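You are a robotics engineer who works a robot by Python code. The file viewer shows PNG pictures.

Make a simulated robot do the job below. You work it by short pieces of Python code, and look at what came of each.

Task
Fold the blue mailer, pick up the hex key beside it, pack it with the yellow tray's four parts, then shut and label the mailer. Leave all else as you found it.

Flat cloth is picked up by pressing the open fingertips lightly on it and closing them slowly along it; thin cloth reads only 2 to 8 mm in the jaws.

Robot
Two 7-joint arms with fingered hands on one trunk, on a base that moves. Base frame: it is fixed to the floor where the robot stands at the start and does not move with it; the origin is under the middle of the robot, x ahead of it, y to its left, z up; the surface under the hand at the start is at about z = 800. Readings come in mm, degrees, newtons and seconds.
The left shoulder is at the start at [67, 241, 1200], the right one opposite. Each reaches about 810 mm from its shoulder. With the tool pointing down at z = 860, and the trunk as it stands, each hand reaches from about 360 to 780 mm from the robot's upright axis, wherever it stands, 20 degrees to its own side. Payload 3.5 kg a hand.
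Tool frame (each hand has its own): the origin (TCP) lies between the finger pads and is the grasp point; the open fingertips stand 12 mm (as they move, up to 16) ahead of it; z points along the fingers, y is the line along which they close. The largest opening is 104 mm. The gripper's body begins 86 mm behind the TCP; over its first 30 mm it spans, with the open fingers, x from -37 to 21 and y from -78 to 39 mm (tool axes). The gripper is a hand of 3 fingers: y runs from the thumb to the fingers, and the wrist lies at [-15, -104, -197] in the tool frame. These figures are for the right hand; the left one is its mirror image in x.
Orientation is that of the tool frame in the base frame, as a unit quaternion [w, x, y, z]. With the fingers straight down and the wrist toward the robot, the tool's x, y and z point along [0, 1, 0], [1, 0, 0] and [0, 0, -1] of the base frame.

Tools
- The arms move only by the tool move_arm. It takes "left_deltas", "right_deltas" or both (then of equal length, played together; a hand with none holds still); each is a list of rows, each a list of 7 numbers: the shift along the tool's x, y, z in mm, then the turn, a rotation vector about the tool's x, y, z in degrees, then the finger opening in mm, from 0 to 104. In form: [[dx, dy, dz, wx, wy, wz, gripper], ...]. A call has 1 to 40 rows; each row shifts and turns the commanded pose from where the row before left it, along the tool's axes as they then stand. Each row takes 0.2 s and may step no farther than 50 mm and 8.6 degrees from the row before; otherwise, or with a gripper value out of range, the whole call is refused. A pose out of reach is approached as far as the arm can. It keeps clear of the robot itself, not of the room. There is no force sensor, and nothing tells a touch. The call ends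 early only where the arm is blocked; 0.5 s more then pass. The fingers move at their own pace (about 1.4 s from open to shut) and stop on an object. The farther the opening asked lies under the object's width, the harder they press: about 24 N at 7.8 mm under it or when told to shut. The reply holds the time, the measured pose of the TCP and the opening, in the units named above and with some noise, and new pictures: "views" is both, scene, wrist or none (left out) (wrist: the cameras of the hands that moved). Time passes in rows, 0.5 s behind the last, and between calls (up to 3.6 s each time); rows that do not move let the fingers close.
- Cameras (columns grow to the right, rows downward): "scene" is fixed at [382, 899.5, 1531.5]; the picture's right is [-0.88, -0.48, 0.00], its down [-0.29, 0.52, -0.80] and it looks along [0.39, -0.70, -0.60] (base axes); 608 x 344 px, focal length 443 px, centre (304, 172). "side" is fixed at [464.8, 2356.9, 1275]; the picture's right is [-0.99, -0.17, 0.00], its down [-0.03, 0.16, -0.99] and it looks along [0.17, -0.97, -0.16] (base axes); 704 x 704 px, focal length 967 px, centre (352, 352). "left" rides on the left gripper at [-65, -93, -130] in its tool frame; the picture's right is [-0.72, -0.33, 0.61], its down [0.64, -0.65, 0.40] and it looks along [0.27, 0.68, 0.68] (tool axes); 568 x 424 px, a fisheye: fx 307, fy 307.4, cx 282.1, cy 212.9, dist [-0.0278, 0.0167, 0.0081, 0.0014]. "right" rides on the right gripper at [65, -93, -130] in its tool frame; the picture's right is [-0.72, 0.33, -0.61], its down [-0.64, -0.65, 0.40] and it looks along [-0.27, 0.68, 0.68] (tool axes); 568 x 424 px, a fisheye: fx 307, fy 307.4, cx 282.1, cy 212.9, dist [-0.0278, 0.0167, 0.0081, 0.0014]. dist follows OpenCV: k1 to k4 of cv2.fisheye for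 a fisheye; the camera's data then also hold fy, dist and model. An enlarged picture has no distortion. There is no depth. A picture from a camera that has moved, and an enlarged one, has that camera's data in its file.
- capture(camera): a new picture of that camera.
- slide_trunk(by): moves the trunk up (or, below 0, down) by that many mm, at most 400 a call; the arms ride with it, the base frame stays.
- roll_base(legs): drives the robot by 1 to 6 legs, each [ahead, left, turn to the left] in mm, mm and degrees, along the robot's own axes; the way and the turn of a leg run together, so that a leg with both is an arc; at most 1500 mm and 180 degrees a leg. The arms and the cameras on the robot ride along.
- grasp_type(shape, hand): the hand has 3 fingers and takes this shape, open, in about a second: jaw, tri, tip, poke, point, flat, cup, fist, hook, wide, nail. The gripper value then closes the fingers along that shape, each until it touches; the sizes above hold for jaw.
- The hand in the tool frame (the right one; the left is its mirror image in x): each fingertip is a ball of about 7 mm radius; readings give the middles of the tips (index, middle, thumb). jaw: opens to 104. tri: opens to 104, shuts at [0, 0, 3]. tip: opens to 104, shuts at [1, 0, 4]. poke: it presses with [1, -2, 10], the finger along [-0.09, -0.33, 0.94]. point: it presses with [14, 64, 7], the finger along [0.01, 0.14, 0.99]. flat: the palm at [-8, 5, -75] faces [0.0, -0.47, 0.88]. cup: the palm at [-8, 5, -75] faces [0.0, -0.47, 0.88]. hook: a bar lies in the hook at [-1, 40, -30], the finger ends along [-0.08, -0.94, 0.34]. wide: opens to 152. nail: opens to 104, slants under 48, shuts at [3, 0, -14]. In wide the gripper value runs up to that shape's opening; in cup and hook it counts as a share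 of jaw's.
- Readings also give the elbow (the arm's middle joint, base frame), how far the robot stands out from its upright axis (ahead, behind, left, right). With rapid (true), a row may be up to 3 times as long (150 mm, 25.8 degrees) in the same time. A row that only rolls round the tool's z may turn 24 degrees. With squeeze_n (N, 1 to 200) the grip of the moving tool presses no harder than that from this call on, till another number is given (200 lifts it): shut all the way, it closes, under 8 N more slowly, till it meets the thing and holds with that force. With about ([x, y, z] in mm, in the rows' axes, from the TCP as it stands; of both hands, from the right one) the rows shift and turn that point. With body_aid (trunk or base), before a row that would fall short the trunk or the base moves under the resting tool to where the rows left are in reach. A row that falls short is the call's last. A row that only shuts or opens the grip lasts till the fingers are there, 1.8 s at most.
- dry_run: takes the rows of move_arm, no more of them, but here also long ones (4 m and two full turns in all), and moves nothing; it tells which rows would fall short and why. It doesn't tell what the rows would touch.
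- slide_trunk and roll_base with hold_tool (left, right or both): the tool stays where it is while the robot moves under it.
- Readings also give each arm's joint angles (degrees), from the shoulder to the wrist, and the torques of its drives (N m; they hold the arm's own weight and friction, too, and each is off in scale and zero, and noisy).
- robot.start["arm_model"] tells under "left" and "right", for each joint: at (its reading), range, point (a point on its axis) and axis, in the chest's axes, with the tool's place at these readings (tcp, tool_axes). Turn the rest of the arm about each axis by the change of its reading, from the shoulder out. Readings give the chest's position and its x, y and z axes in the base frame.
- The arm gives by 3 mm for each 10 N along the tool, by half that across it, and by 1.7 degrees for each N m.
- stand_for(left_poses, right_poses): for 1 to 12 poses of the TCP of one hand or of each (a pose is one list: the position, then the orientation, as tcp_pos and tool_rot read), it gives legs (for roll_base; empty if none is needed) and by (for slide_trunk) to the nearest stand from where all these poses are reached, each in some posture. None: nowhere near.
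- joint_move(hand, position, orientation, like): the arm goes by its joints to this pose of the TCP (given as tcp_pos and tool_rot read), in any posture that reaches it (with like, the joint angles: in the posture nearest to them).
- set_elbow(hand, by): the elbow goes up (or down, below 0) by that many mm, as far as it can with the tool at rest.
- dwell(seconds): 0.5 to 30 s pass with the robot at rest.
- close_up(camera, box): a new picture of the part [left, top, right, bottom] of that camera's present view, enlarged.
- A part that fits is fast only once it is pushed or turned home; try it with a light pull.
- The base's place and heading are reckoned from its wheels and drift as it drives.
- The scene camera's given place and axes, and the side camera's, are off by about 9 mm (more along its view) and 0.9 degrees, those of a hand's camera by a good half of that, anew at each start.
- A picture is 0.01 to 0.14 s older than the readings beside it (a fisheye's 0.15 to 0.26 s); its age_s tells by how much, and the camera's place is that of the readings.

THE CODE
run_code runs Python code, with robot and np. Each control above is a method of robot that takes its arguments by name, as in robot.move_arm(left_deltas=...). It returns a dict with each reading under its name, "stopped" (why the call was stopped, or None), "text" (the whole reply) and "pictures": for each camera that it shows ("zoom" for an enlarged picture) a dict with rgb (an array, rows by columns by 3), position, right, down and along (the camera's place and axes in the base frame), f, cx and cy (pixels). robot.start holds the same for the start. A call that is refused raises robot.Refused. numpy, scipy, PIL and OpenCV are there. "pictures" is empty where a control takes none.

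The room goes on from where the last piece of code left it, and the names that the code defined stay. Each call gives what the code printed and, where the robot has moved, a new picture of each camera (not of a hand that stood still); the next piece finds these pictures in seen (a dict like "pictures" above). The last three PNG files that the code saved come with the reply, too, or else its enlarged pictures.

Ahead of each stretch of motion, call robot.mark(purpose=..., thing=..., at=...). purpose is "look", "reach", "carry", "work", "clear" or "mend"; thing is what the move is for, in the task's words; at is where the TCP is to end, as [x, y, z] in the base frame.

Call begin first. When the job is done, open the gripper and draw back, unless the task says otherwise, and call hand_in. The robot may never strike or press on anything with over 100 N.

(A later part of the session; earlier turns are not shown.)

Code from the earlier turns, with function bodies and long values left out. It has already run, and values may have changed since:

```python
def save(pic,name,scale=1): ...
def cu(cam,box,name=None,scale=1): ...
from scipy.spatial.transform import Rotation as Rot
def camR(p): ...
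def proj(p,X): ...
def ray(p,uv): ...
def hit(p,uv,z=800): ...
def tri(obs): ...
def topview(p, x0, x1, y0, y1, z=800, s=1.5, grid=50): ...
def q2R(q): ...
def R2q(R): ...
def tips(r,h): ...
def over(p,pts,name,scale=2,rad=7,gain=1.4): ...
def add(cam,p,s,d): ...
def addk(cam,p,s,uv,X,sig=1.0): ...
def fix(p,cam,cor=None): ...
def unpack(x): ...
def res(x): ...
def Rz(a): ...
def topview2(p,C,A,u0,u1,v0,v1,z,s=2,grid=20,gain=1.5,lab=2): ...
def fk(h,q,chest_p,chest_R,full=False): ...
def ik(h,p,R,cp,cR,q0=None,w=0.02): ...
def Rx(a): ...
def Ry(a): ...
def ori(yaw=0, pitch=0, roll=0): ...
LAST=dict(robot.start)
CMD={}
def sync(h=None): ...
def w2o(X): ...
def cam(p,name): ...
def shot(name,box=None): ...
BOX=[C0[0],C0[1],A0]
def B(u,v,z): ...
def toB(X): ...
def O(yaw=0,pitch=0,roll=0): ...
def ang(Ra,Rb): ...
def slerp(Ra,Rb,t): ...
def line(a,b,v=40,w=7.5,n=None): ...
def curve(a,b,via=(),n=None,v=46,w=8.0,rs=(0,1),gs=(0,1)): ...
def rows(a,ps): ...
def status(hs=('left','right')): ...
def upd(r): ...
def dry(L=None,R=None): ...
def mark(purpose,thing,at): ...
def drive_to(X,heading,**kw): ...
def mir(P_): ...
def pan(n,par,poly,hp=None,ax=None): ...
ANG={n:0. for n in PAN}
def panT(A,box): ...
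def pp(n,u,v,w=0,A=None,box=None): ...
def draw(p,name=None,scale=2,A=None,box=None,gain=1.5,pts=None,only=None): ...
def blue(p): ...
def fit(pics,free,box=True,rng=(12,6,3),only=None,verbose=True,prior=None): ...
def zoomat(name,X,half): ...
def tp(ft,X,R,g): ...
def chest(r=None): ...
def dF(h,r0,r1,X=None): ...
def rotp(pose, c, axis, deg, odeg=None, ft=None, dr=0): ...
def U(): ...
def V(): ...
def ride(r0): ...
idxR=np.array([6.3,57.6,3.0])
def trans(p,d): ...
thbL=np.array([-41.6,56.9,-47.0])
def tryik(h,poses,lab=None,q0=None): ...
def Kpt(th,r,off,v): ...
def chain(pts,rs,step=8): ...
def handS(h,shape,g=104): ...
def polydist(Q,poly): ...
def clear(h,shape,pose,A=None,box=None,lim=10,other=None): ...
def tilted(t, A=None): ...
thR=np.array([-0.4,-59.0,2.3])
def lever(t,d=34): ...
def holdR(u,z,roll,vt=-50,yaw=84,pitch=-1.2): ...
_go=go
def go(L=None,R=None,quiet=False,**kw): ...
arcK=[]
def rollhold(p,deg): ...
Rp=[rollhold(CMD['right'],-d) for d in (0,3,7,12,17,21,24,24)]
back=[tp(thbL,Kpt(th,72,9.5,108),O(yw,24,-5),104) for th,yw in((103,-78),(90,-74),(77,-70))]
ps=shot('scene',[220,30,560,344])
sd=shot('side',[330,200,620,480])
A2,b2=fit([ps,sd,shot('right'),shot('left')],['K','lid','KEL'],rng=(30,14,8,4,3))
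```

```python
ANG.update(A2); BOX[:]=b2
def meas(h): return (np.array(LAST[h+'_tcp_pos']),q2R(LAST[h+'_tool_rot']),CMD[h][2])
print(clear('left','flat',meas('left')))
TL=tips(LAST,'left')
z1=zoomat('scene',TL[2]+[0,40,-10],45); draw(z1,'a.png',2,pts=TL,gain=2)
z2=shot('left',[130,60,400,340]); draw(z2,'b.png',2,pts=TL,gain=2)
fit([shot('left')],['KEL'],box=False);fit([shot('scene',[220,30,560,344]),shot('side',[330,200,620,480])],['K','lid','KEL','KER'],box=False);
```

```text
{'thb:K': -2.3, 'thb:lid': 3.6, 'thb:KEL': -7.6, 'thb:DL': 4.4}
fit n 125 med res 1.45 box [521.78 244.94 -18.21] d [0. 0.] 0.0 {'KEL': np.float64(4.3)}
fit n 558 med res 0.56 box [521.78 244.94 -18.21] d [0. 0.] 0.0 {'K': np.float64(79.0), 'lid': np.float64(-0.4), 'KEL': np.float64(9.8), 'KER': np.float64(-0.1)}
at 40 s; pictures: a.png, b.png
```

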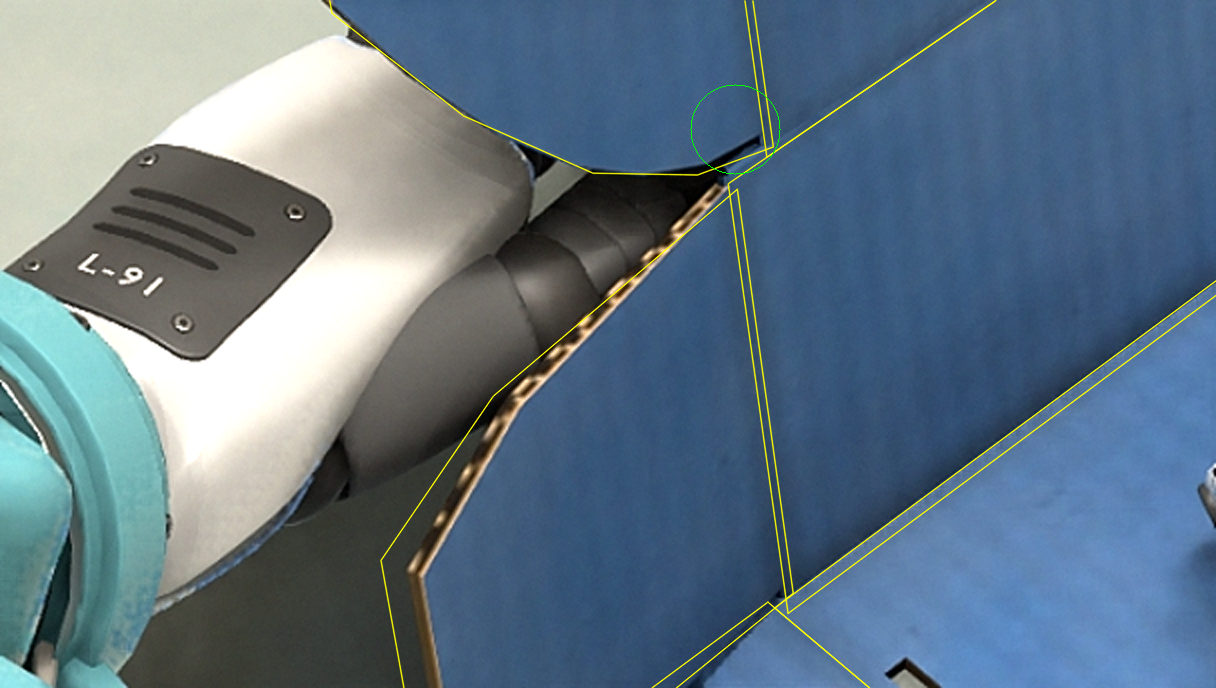

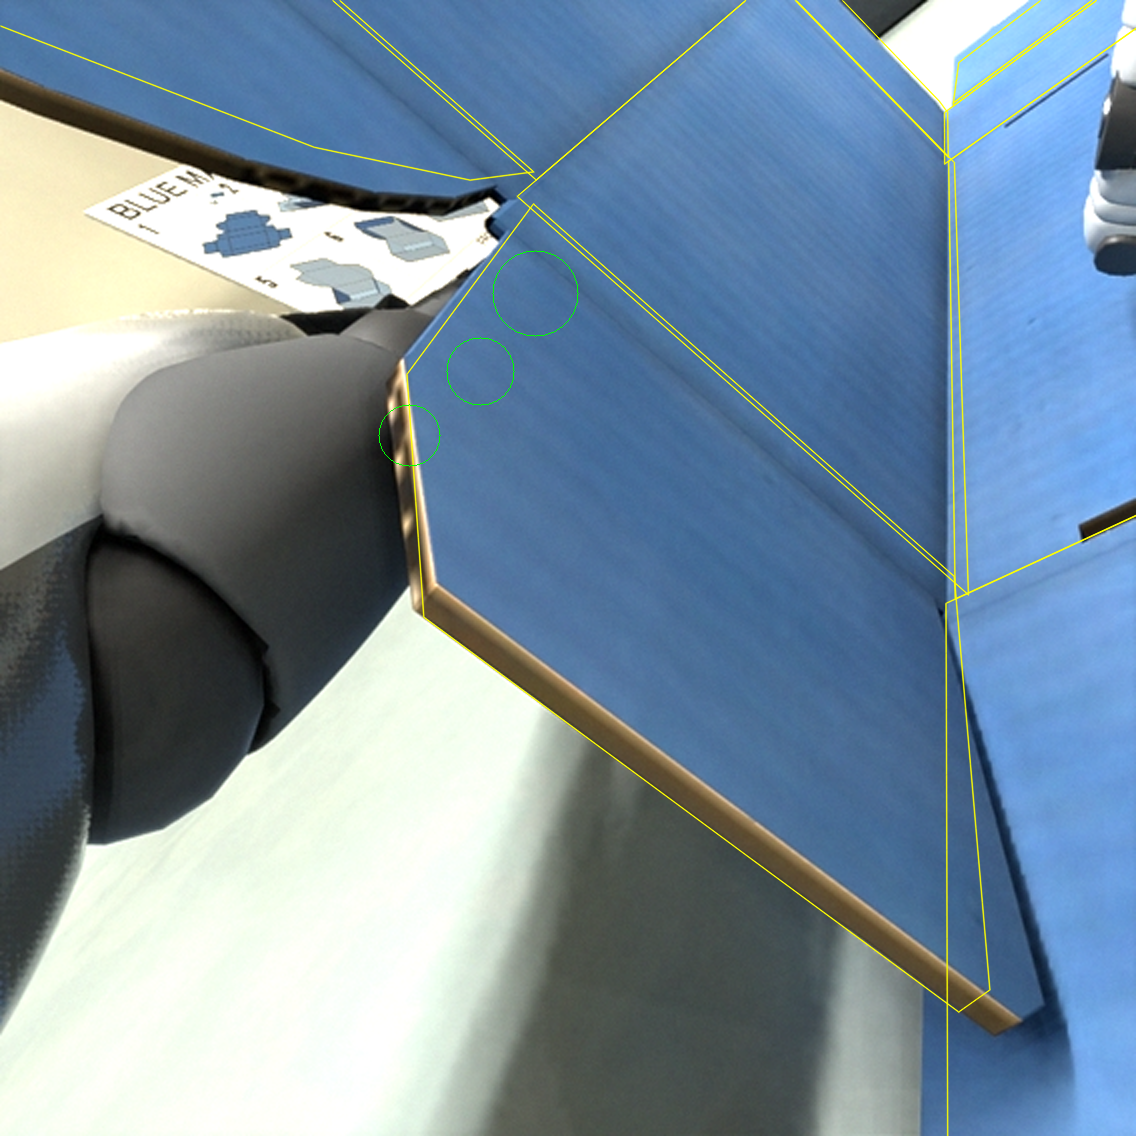

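```python
BOX[:]=[522.3,246.3,-18.3]
arcK=[]
for th,yw in ((88,-74),(101,-79),(113,-83),(123,-85),(130,-86),(134,-87)):
    p=tp(thbL,Kpt(th,72,9.5,108),O(yw,25,-4),104); arcK.append(p); print(th,clear('left','flat',p,dict(ANG,K=th-5,KEL=0,lid=0),lim=4))
Rp=[rollhold(CMD['right'],-d) for d in (3,7,11,13,13,13)]
for th in (126,130,134): print(th,clear('right','jaw',Rp[-1],dict(ANG,K=th,lid=2),lim=15))
d=dry(arcK,Rp)
if 'every row' in d['text']:
    mark('work','blue mailer back wall',arcK[-1][0])
    go(arcK,Rp)
    ps=shot('scene',[220,30,560,344]); sd=shot('side',[330,200,620,480])
    ANG.update(K=128,lid=2,KEL=1)
    A2,b2=fit([ps,sd,shot('right')],['K','lid','KEL'],rng=(14,8,4,3))
    draw(ps,'a.png',A=A2,box=b2); draw(sd,'b.png',1.6,A=A2,box=b2)
```

```text
88 {'thb:K': -8.9, 'thb:lid': 2.8, 'thb:KEL': -13.0}
101 {'thb:K': -7.5, 'thb:lid': 2.8, 'thb:KEL': -9.9, 'thb:DL': 4.0}
113 {'thb:K': -6.5, 'thb:lid': 3.0, 'thb:KEL': -6.7}
123 {'thb:K': -6.3, 'thb:lid': 3.1, 'thb:KEL': -5.9}
130 {'thb:K': -6.3, 'thb:lid': 3.1, 'thb:KEL': -5.8}
134 {'thb:K': -6.3, 'thb:lid': 3.1, 'thb:KEL': -5.6}
126 {'mid:base': 5.6, 'mid:table': 8.6, 'idx:base': -6.9, 'idx:table': -3.9, 'thb:base': -3.6, 'thb:table': -0.6}
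130 {'mid:base': 5.6, 'mid:table': 8.6, 'idx:base': -6.9, 'idx:table': -3.9, 'thb:base': -3.6, 'thb:table': -0.6}
134 {'palm:lid': 12.7, 'wrist:lid': 3.1, 'wrist:tuck': 5.8, 'mid:base': 5.6, 'mid:table': 8.6, 'idx:base': -6.9, 'idx:table': -3.9, 'thb:base': -3.6, 'thb:table': -0.6}
dry 6 rows: every row is in reach
left fingertips at the last pose, as now bent (base frame): [[609.0, 286.0, 854.0], [628.0, 270.0, 853.0], [599.0, 335.0, 860.0]]
right fingertips at the last pose, as now bent (base frame): [[565.0, 301.0, 800.0], [577.0, 301.0, 813.0], [521.0, 196.0, 806.0]]
left tcp [ 73.96 143.58  -8.6 ] dev [0.5  1.99 0.89] rot 0.5 w 95.9 flat tipsB [[69.6, 67.3, 54.9], [93.1, 57.7, 54.2], [48.0, 109.5, 62.0]]
   q [38.8, 21.5, -21.8, 59.3, 92.1, -81.7, -87.0] tq [13.75, 3.12, 1.7, 4.46, 0.69, -1.02, -0.07] elb [-186.  336.  173.] ft [[-12.4, 95.6, -24.0], [10.6, 105.7, -20.2], [-32.4, 59.1, -47.8]]
right tcp [18.79 16.12 13.9 ] dev [0.37 4.99 4.77] rot 1.7 w 95.6 jaw tipsB [[22.4, 68.9, 8.1], [34.2, 73.2, 22.0], [15.5, -44.8, 11.0]]
   q [26.5, 22.6, -64.9, 111.3, -8.1, -45.9, -21.5] tq [1.38, 4.95, 0.75, -1.78, 0.48, -2.14, 0.07] elb [-246. -334.  135.] ft [[6.5, 52.7, 4.2], [-11.3, 58.4, 4.3], [-0.7, -61.0, 1.9]]
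NOTE: ["left joints allow a turn about the tool's z of: [40.0, -180.0]", "right joints allow a turn about the tool's z of: [40.0, -190.0]"]
fit n 748 med res 0.77 box [522.74 248.59 -18.12] d [-0.3   2.31] 0.18 {'K': np.float64(124.0), 'lid': np.float64(5.8), 'KEL': np.float64(1.8)}
at 44 s; pictures: scene, right, left, side, a.png, b.png
```

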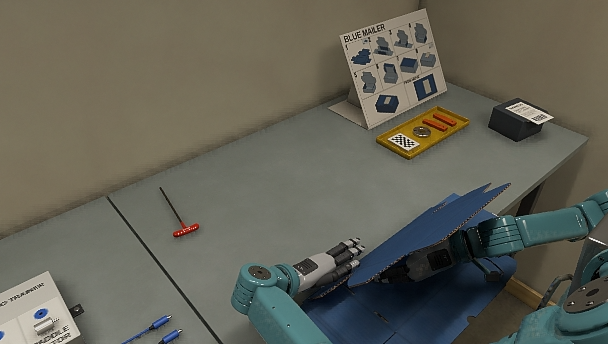

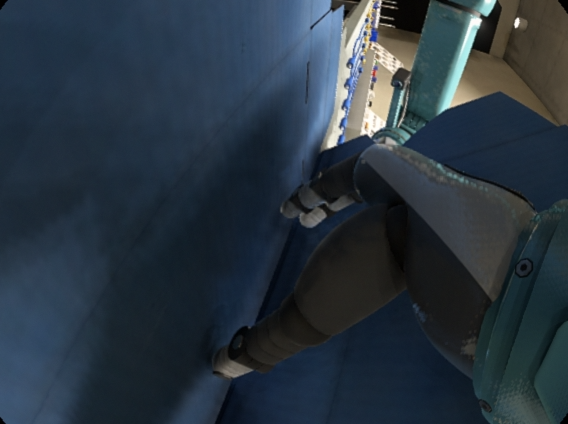

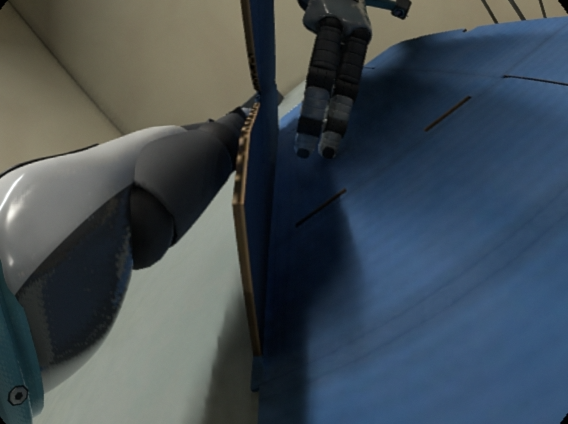

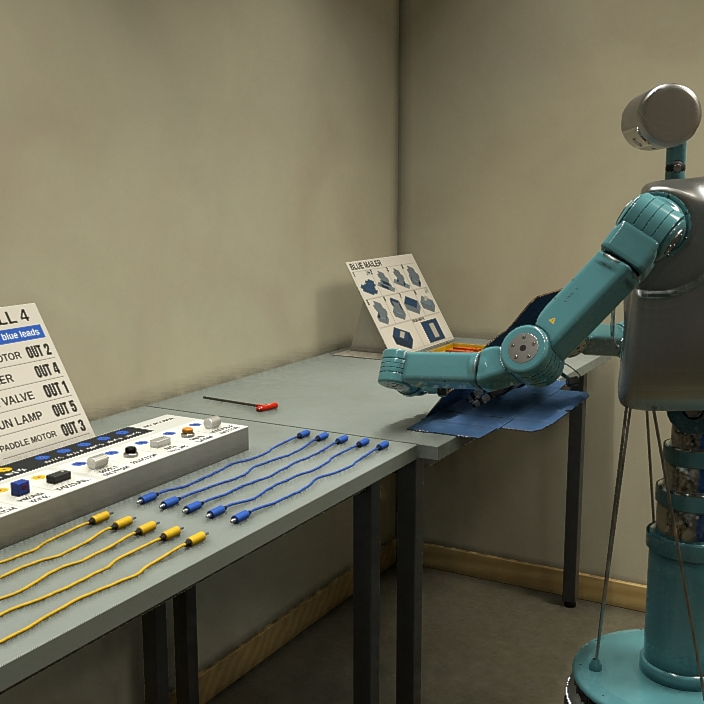

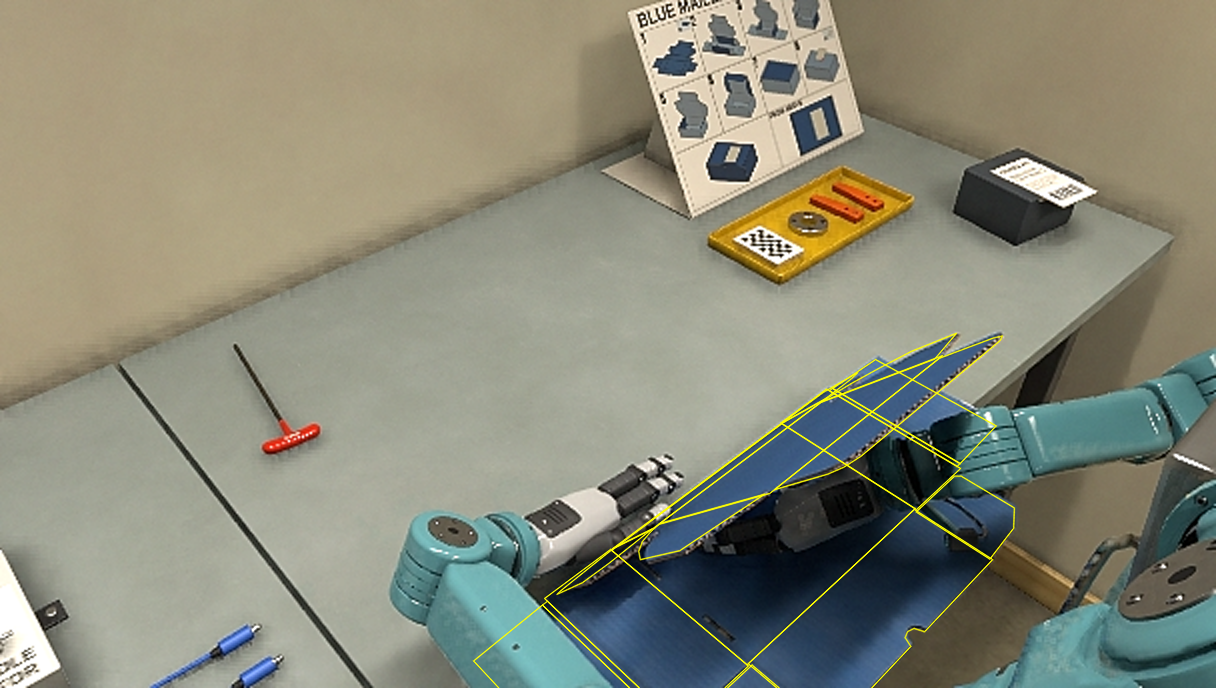

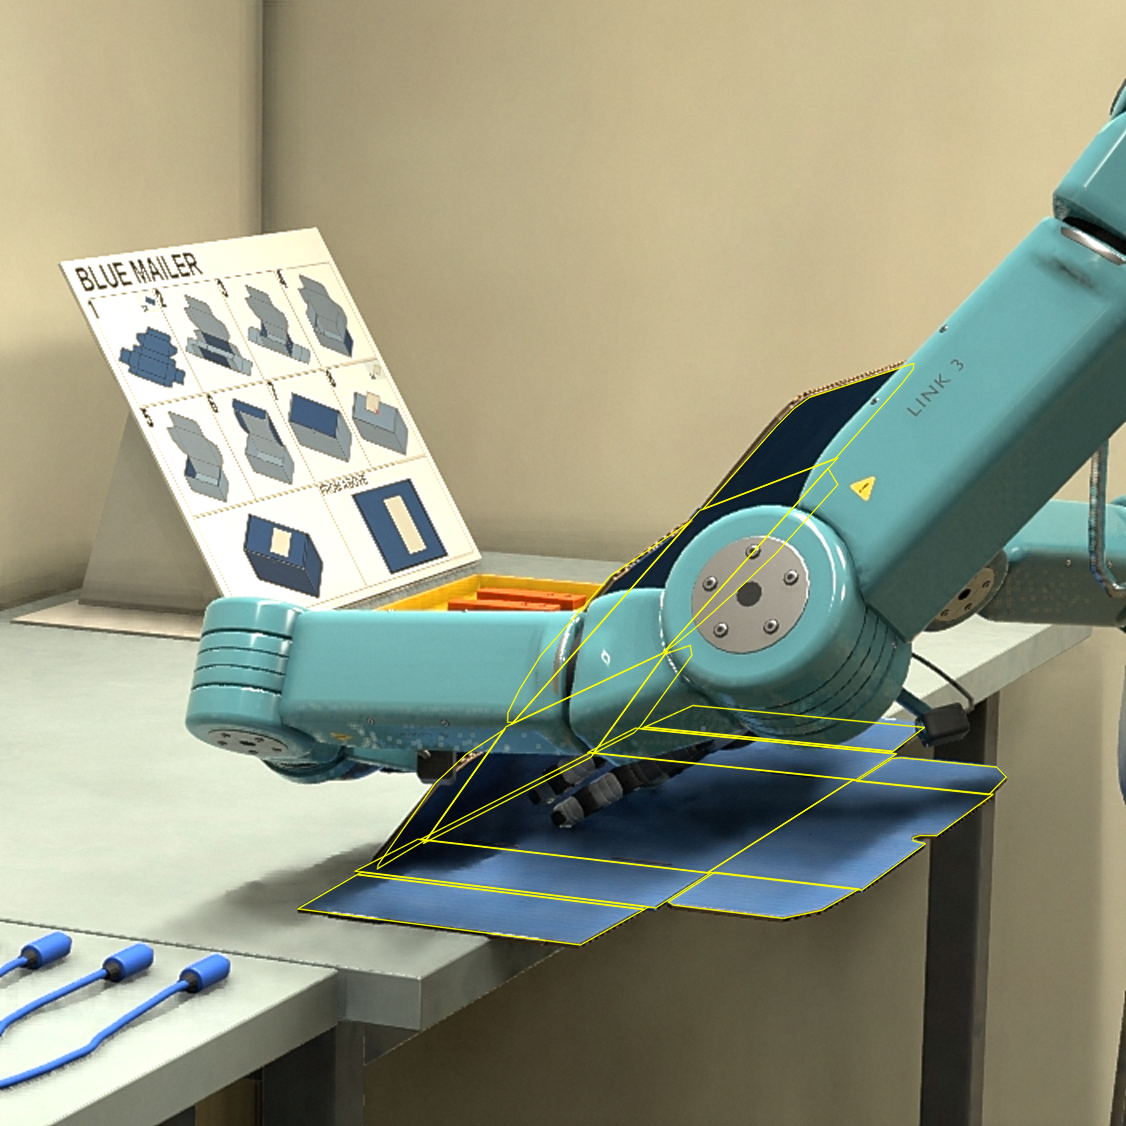

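```python
back=[tp(thbL,Kpt(th,72,9.5,v),O(yw,24,-4),104) for th,yw,v in((122,-85,108),(107,-82,108),(92,-78,110),(80,-74,113),(72,-71,116))]
d=dry(back)
if 'every row' in d['text']:
    mark('work','blue mailer back wall',back[-1][0])
    go(back)
    ps=shot('scene',[220,30,560,344]); sd=shot('side',[330,200,620,480])
    ANG.update(K=86,lid=0,KEL=1)
    A2,b2=fit([ps,sd],['K','lid','KEL','KER'],rng=(30,14,8,4,3))
    draw(ps,'a.png',A=A2,box=b2); draw(shot('left'),'b.png',2,A=A2,box=b2)
    print(clear('left','flat',meas('left'),A2))
```

```text
dry 5 rows: every row is in reach
left fingertips at the last pose, as now bent (base frame): [[696.0, 276.0, 861.0], [719.0, 266.0, 860.0], [676.0, 320.0, 868.0]]
left tcp [138.09 159.53  -0.5 ] dev [1.13 0.44 1.28] rot 0.4 w 95.9 flat tipsB [[155.4, 83.9, 61.5], [180.6, 81.1, 60.6], [117.9, 117.6, 67.6]]
   q [41.9, 20.4, -18.8, 55.3, 88.2, -71.0, -80.0] tq [15.7, 3.46, 1.82, 5.11, 0.84, 0.0, 0.19] elb [-170.  335.  180.] ft [[-12.4, 95.6, -24.0], [10.6, 105.7, -20.2], [-37.3, 57.3, -46.1]]
NOTE: ["left joints allow a turn about the tool's z of: [20.0, -210.0]"]
fit n 555 med res 0.54 box [521.19 244.47 -18.12] d [-0.48 -2.09] 0.18 {'K': np.float64(74.1), 'lid': np.float64(0.3), 'KEL': np.float64(3.4), 'KER': np.float64(-0.5)}
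{'thb:K': 1.4, 'thb:lid': 6.9, 'thb:KEL': -4.5, 'thb:DL': 7.8}
at 49 s; pictures: scene, left, side, a.png, b.png
```

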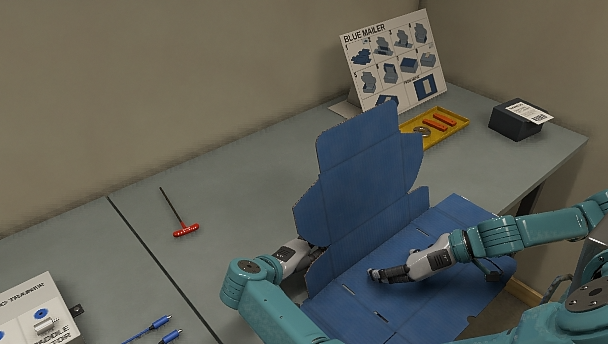

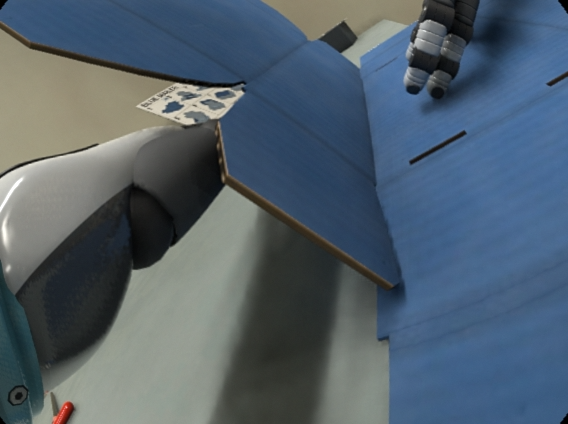

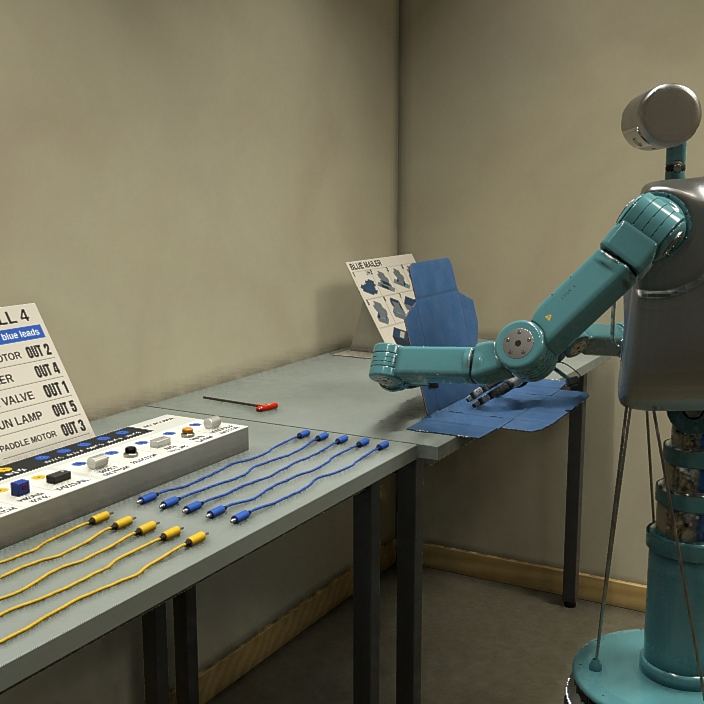

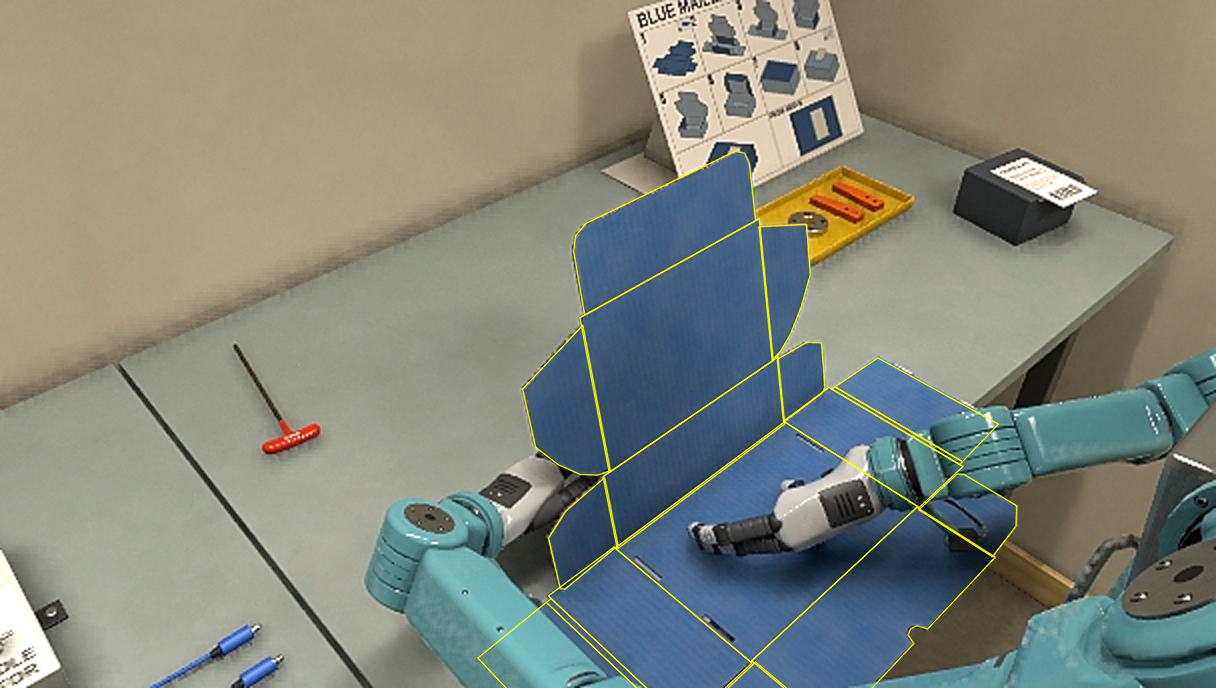

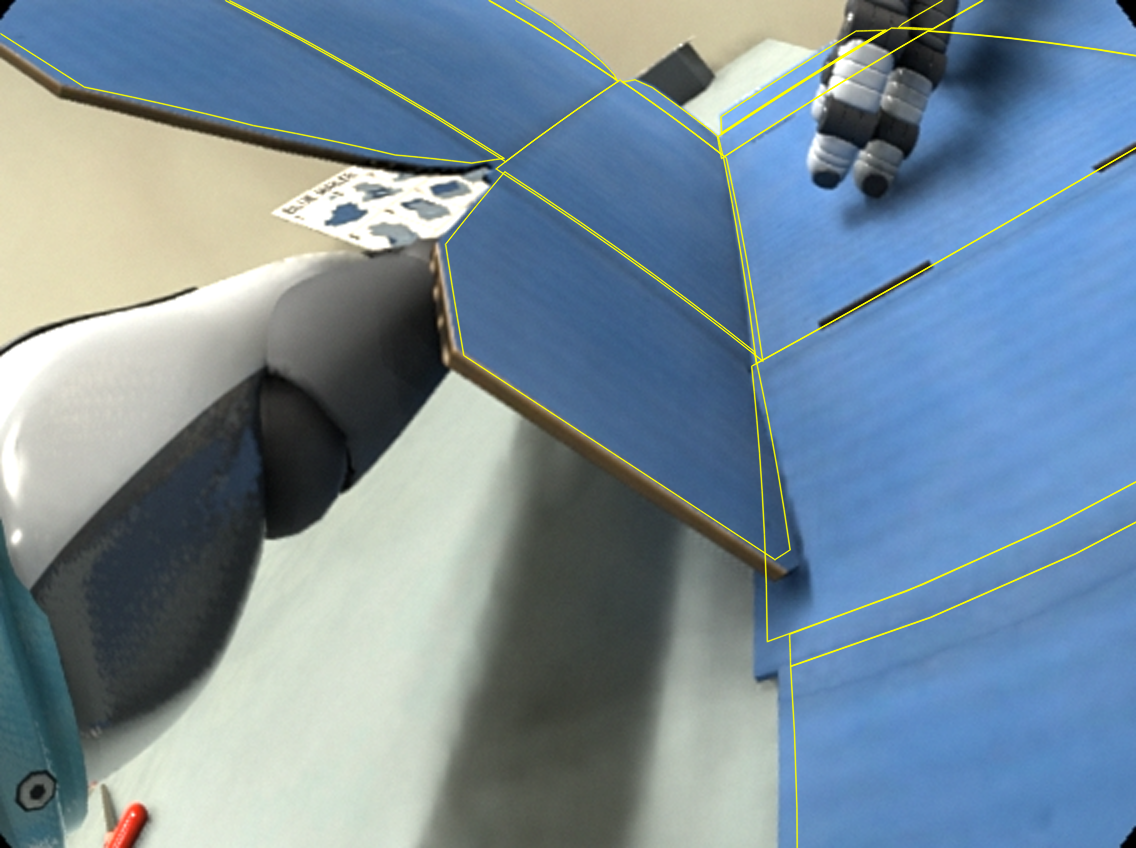

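```python
ANG.update(A2); BOX[:]=[521.8,245.3,-18.15]
TL=tips(LAST,'left')
z1=zoomat('scene',TL[2]+[0,40,-10],35); draw(z1,'a.png',2,gain=2.2,only=[])
z2=shot('left',[180,80,280,200]); draw(z2,'b.png',1.6,gain=2,only=[])
fit([shot('scene',[220,30,560,344]),shot('side',[330,200,620,480])],['K','lid','KEL','KER'],box=False);
print(LAST['t'])
```

```text
fit n 555 med res 0.60 box [521.8  245.3  -18.15] d [0. 0.] 0.0 {'K': np.float64(73.8), 'lid': np.float64(-0.1), 'KEL': np.float64(6.2), 'KER': np.float64(0.0)}
47.2
at 53 s; pictures: a.png, b.png
```

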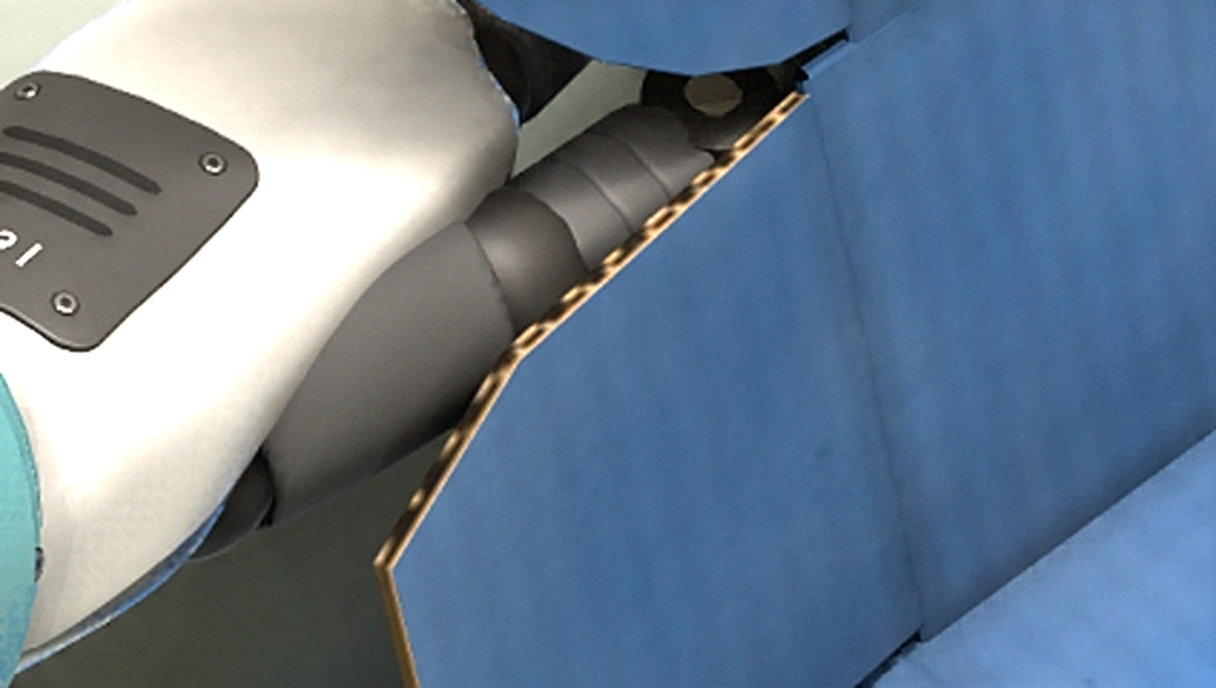

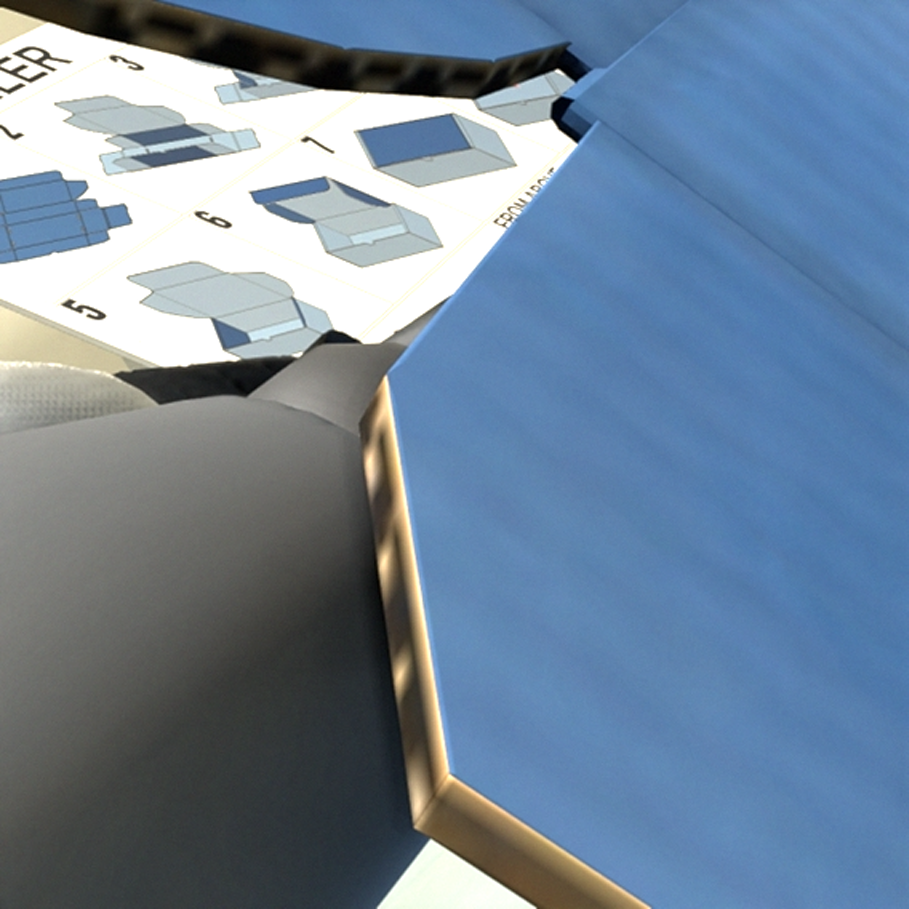

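```python
def hold2(h,pt,pi,roll,zt=7.0,zi=5.0):
    # thumb centre at pt, index centre toward pi (box u,v); the hand leans by roll about that line
    s=1 if h=='right' else -1
    th=thR*[s,1,1]; ix=idxR*[s,1,1]
    a=B(pt[0],pt[1],zt); b=B(pi[0],pi[1],zi); e=(b-a)/np.linalg.norm(b-a)
    l=(ix-th)/np.linalg.norm(ix-th); lz=np.array([0,0,1.]); lz=lz-l*(l@lz); lz/=np.linalg.norm(lz)
    wz=np.array([0,0,-1.]); wz=wz-e*(e@wz); wz/=np.linalg.norm(wz); wz=Rot.from_rotvec(e*np.radians(roll)).apply(wz)
    R=np.c_[e,wz,np.cross(e,wz)]@np.c_[l,lz,np.cross(l,lz)].T
    return (a-R@th,R,104.)
hp=hold2('right',(-14,-100),(-12,17),-54,7.0,4.0)
print(toB(hp[0]+hp[1]@[-15,-104,-197]),toB(hp[0]+hp[1]@[65,-93,-130]),ang(hp[1],CMD['right'][1]))
for th in (136,142): print(th,clear('right','jaw',hp,dict(ANG,K=th,lid=6),lim=12))
Rp=curve(CMD['right'],trans(hp,[0,0,9]),[CMD['right'][0]+[0,0,30],hp[0]+[0,0,30]],v=25)+[trans(hp,[0,0,3]),hp]
arcK=[]
for th,yw,pi in ((85,-76,24),(100,-80,25),(115,-84,25),(128,-87,24),(139,-90,23),(147,-92,22),(152,-93,21)):
    p=tp(thbL,Kpt(th,72,9.5,106),O(yw,pi,-4),104); arcK.append(p); print(th,clear('left','flat',p,dict(ANG,K=th-9,KEL=0,lid=4),lim=4))
d=dry([CMD['left']]*len(Rp)+arcK,Rp)
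```

```text
[-168.69 -141.06  134.85] [-160.91 -127.87   31.04] 4.178290247842029
136 {'cam:F': 8.0, 'cam:FER': 8.0, 'mid:base': 7.4, 'mid:table': 10.4, 'idx:base': -5.7, 'idx:table': -2.7, 'thb:base': -4.1, 'thb:table': -1.1}
142 {'palm:lid': 4.2, 'wrist:lid': -11.5, 'wrist:tuck': -11.7, 'wrist:DR': -9.3, 'cam:F': 8.0, 'cam:FER': 8.0, 'mid:base': 7.4, 'mid:table': 10.4, 'idx:base': -5.7, 'idx:table': -2.7, 'thb:base': -4.1, 'thb:table': -1.1}
85 {'thb:K': -7.7, 'thb:lid': 2.5, 'thb:KEL': -14.0}
100 {'thb:K': -8.8, 'thb:lid': 2.5, 'thb:KEL': -12.0}
115 {'thb:K': -9.0, 'thb:lid': 2.7, 'thb:KEL': -10.8}
128 {'thb:K': -9.0, 'thb:lid': 2.8, 'thb:KEL': -9.5}
139 {'thb:K': -9.0, 'thb:lid': 2.8, 'thb:KEL': -9.1}
147 {'idx:K': -0.9, 'thb:K': -9.0, 'thb:lid': 2.8, 'thb:KEL': -8.6}
152 {'idx:K': -4.6, 'thb:K': -9.0, 'thb:lid': 2.8, 'thb:KEL': -8.3}
dry 14 rows: every row is in reach
left fingertips at the last pose, as now bent (base frame): [[587.0, 288.0, 835.0], [605.0, 269.0, 833.0], [582.0, 336.0, 844.0]]
right fingertips at the last pose, as now bent (base frame): [[516.0, 260.0, 802.0], [527.0, 262.0, 816.0], [477.0, 154.0, 806.0]]
at 55 s; pictures: scene, side
```

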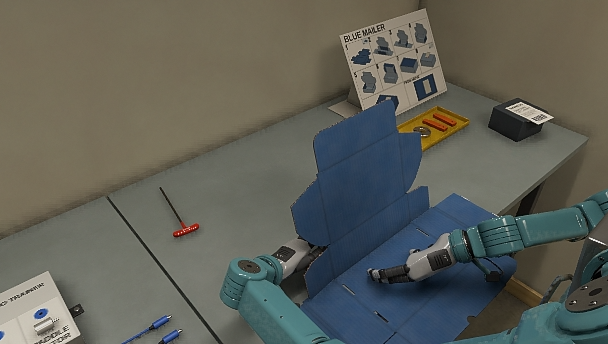

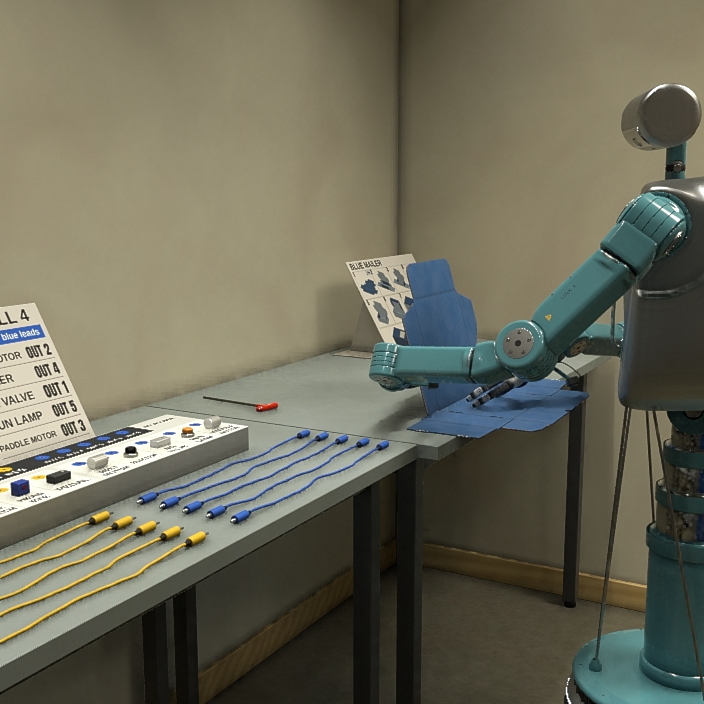

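```python
for i in range(2):
    fit([shot('scene',[220,30,560,344]),shot('side',[330,200,620,480])],['K','lid','KEL','KER'],box=False)
z1=zoomat('scene',TL[2]+[0,40,-10],35); draw(z1,'a.png',2,gain=2.2,only=[])
```

```text
fit n 554 med res 0.59 box [521.8  245.3  -18.15] d [0. 0.] 0.0 {'K': np.float64(74.0), 'lid': np.float64(-0.1), 'KEL': np.float64(4.0), 'KER': np.float64(0.1)}
fit n 559 med res 0.60 box [521.8  245.3  -18.15] d [0. 0.] 0.0 {'K': np.float64(74.0), 'lid': np.float64(-0.1), 'KEL': np.float64(5.8), 'KER': np.float64(-0.1)}
at 60 s; pictures: a.png
```

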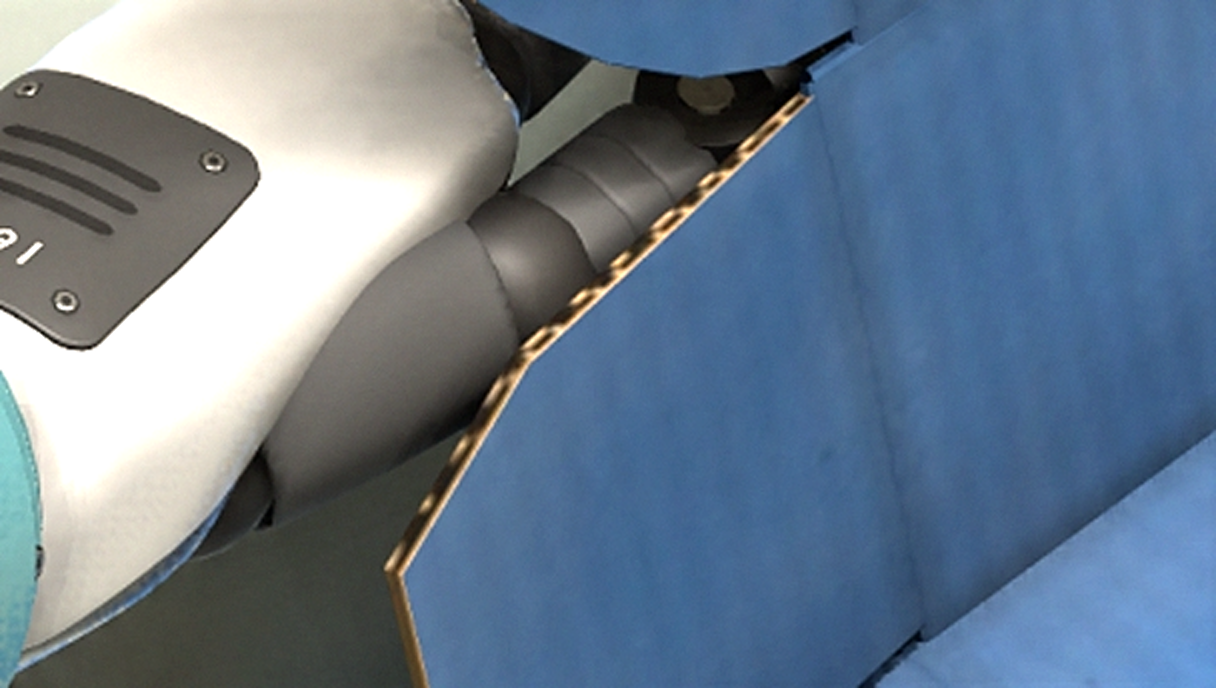

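```python
back=[tp(thbL,Kpt(th,72,9.5,v),O(yw,23,-6),104) for th,yw,v in((64,-68,120),(55,-66,124))]
d=dry(back)
if 'every row' in d['text']:
    mark('look','blue mailer back wall',back[-1][0])
    go(back)
    ps=shot('scene',[220,30,560,344]); sd=shot('side',[330,200,620,480])
    ANG.update(K=66,lid=-1,KEL=3)
    A2,b2=fit([ps,sd],['K','lid','KEL','KER'],box=False,rng=(30,14,8,4,3))
    draw(ps,'a.png',A=A2,box=b2); 
    print(clear('left','flat',meas('left'),A2))
    TL=tips(LAST,'left'); z1=zoomat('scene',TL[2]+[0,40,-10],35); draw(z1,'b.png',2,gain=2.2,only=[])
```

```text
dry 2 rows: every row is in reach
left fingertips at the last pose, as now bent (base frame): [[718.0, 281.0, 847.0], [742.0, 272.0, 845.0], [688.0, 324.0, 855.0]]
left tcp [149.12 169.49 -13.8 ] dev [0.84 0.37 0.66] rot 0.5 w 95.9 flat tipsB [[174.8, 95.3, 47.0], [200.2, 94.6, 45.2], [131.8, 125.0, 56.0]]
   q [42.7, 19.6, -18.2, 51.1, 87.2, -68.1, -78.7] tq [16.56, 2.34, 1.66, 4.89, 0.91, -0.1, 0.1] elb [-168.  331.  185.] ft [[-12.4, 95.6, -24.0], [10.6, 105.7, -20.2], [-40.7, 57.2, -47.2]]
NOTE: ["left joints allow a turn about the tool's z of: [20.0, -190.0]"]
fit n 561 med res 0.68 box [521.8  245.3  -18.15] d [0. 0.] 0.0 {'K': np.float64(61.3), 'lid': np.float64(-1.5), 'KEL': np.float64(1.0), 'KER': np.float64(0.1)}
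{'thb:K': 6.4, 'thb:KEL': -6.5}
at 66 s; pictures: scene, left, side, a.png, b.png
```

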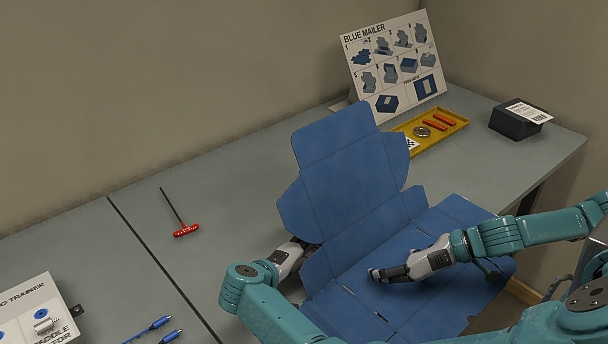

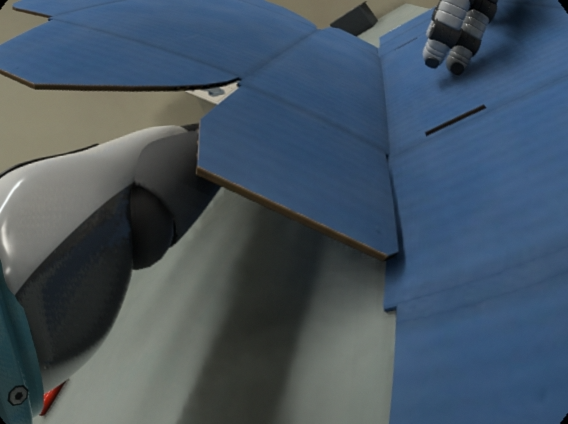

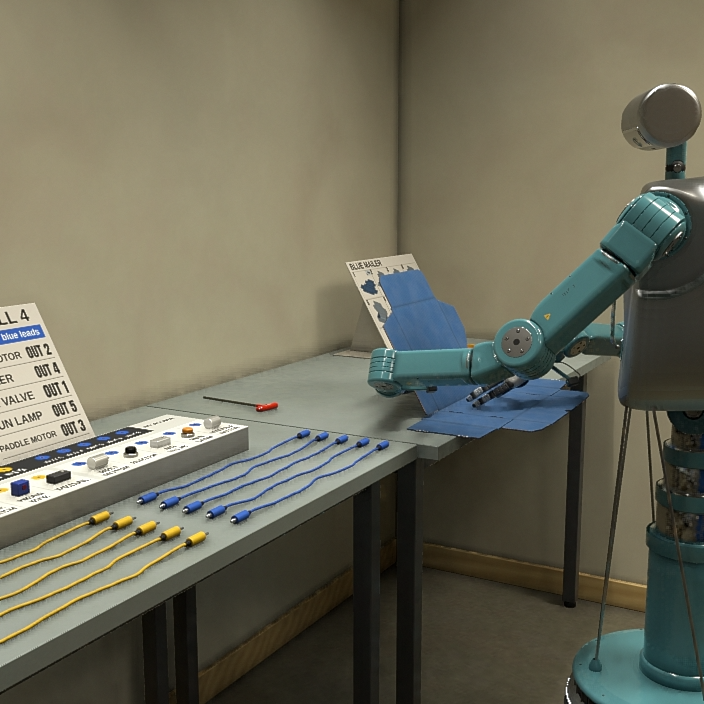

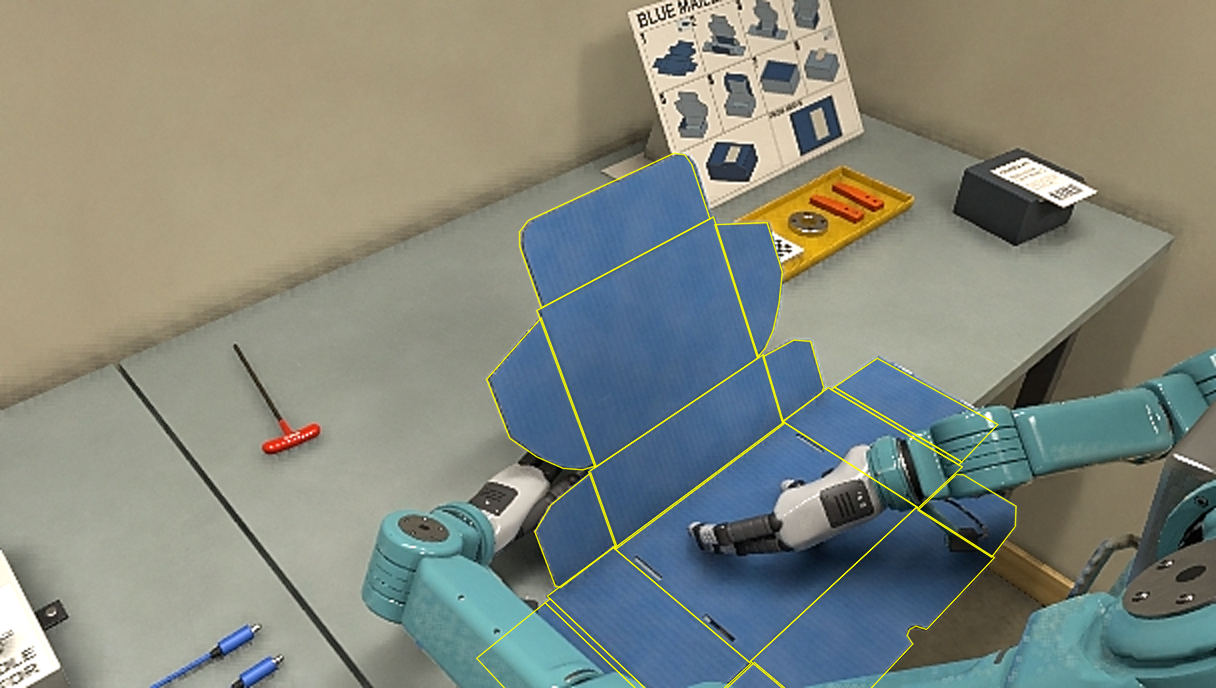

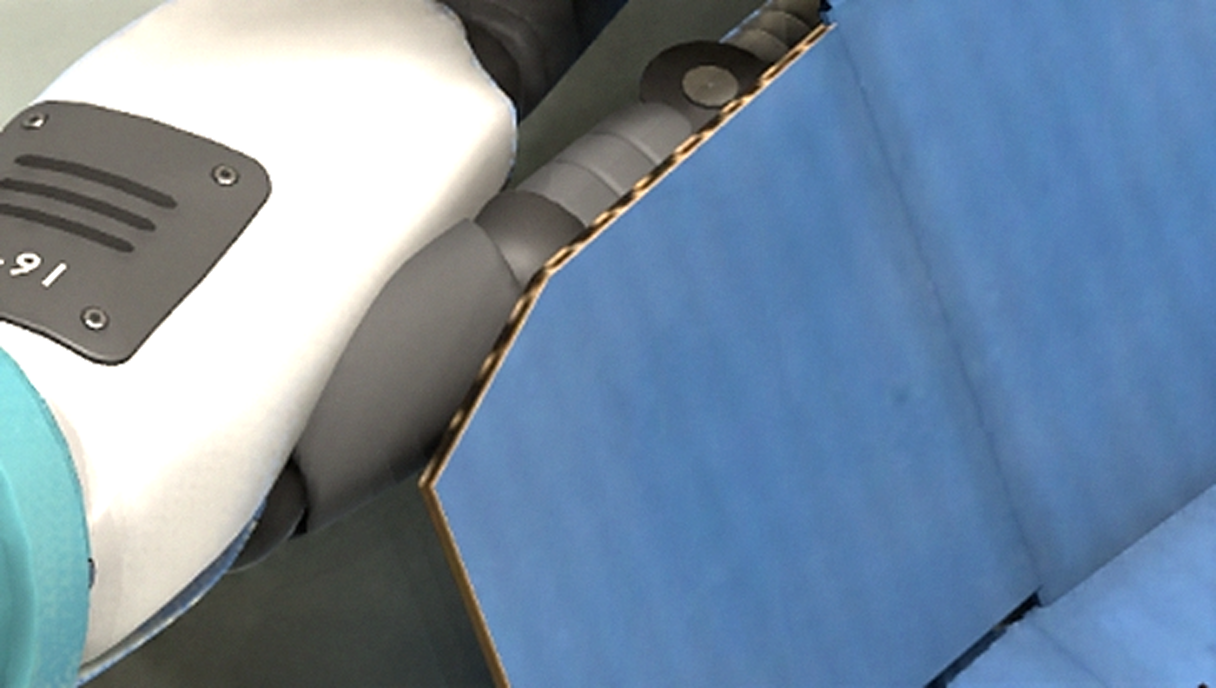

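```python
ANG.update(A2)
hp=hold2('right',(-15,-100),(-14,17),-54,7.0,4.0)
Rp=curve(CMD['right'],trans(hp,[0,0,9]),[CMD['right'][0]+[0,0,30],hp[0]+[0,0,30]],v=25)+[trans(hp,[0,0,3]),hp]
arcK=[]
for th,yw,pi,ro,v in ((66,-68,23,-6,116),(80,-74,24,-4,109),(95,-79,25,-4,106),(110,-83,25,-4,106),(124,-86,24,-3,106),(137,-89,23,0,106),(148,-91,21,3,106),(156,-92,19,6,106),(161,-93,18,8,106)):
    p=tp(thbL,Kpt(th,72,9.5,v),O(yw,pi,ro),104); arcK.append(p); print(th,clear('left','flat',p,dict(ANG,K=min(th,max(th-9,61)),KEL=0,lid=0),lim=4,other=('right','jaw',hp)))
print(clear('right','jaw',hp,dict(ANG,K=153,lid=-14),lim=8))
d=dry([CMD['left']]*len(Rp)+arcK,Rp)
```

```text
66 {'palm:KEL': 0.5, 'thb:K': -8.3, 'thb:lid': 3.1, 'thb:KEL': -10.7}
80 {'palm:KEL': 2.9, 'thb:K': -7.6, 'thb:lid': 2.8, 'thb:KEL': -13.0, 'thb:DL': 3.9}
95 {'thb:K': -8.5, 'thb:lid': 2.7, 'thb:KEL': -12.1}
110 {'thb:K': -9.0, 'thb:lid': 2.7, 'thb:KEL': -11.0}
124 {'thb:K': -9.0, 'thb:lid': 2.9, 'thb:KEL': -9.9}
137 {'thb:K': -9.0, 'thb:lid': 2.9, 'thb:KEL': -9.1}
148 {'idx:K': 2.1, 'thb:K': -9.0, 'thb:lid': 2.9, 'thb:KEL': -8.2}
156 {'idx:K': -2.0, 'thb:K': -8.9, 'thb:lid': 2.9, 'thb:KEL': -7.6}
161 {'idx:K': -4.5, 'thb:K': -8.6, 'thb:lid': 2.9, 'thb:KEL': -7.2}
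{'palm:lid': 7.8, 'wrist:lid': -2.5, 'wrist:tuck': -1.8, 'wrist:DR': -1.0, 'mid:base': 7.4, 'idx:base': -5.7, 'idx:table': -2.7, 'thb:base': -4.1, 'thb:table': -1.1}
dry 16 rows: every row is in reach
left fingertips at the last pose, as now bent (base frame): [[583.0, 289.0, 829.0], [601.0, 271.0, 832.0], [572.0, 341.0, 834.0]]
right fingertips at the last pose, as now bent (base frame): [[514.0, 261.0, 802.0], [525.0, 263.0, 816.0], [476.0, 154.0, 806.0]]
at 68 s; pictures: scene, side
```

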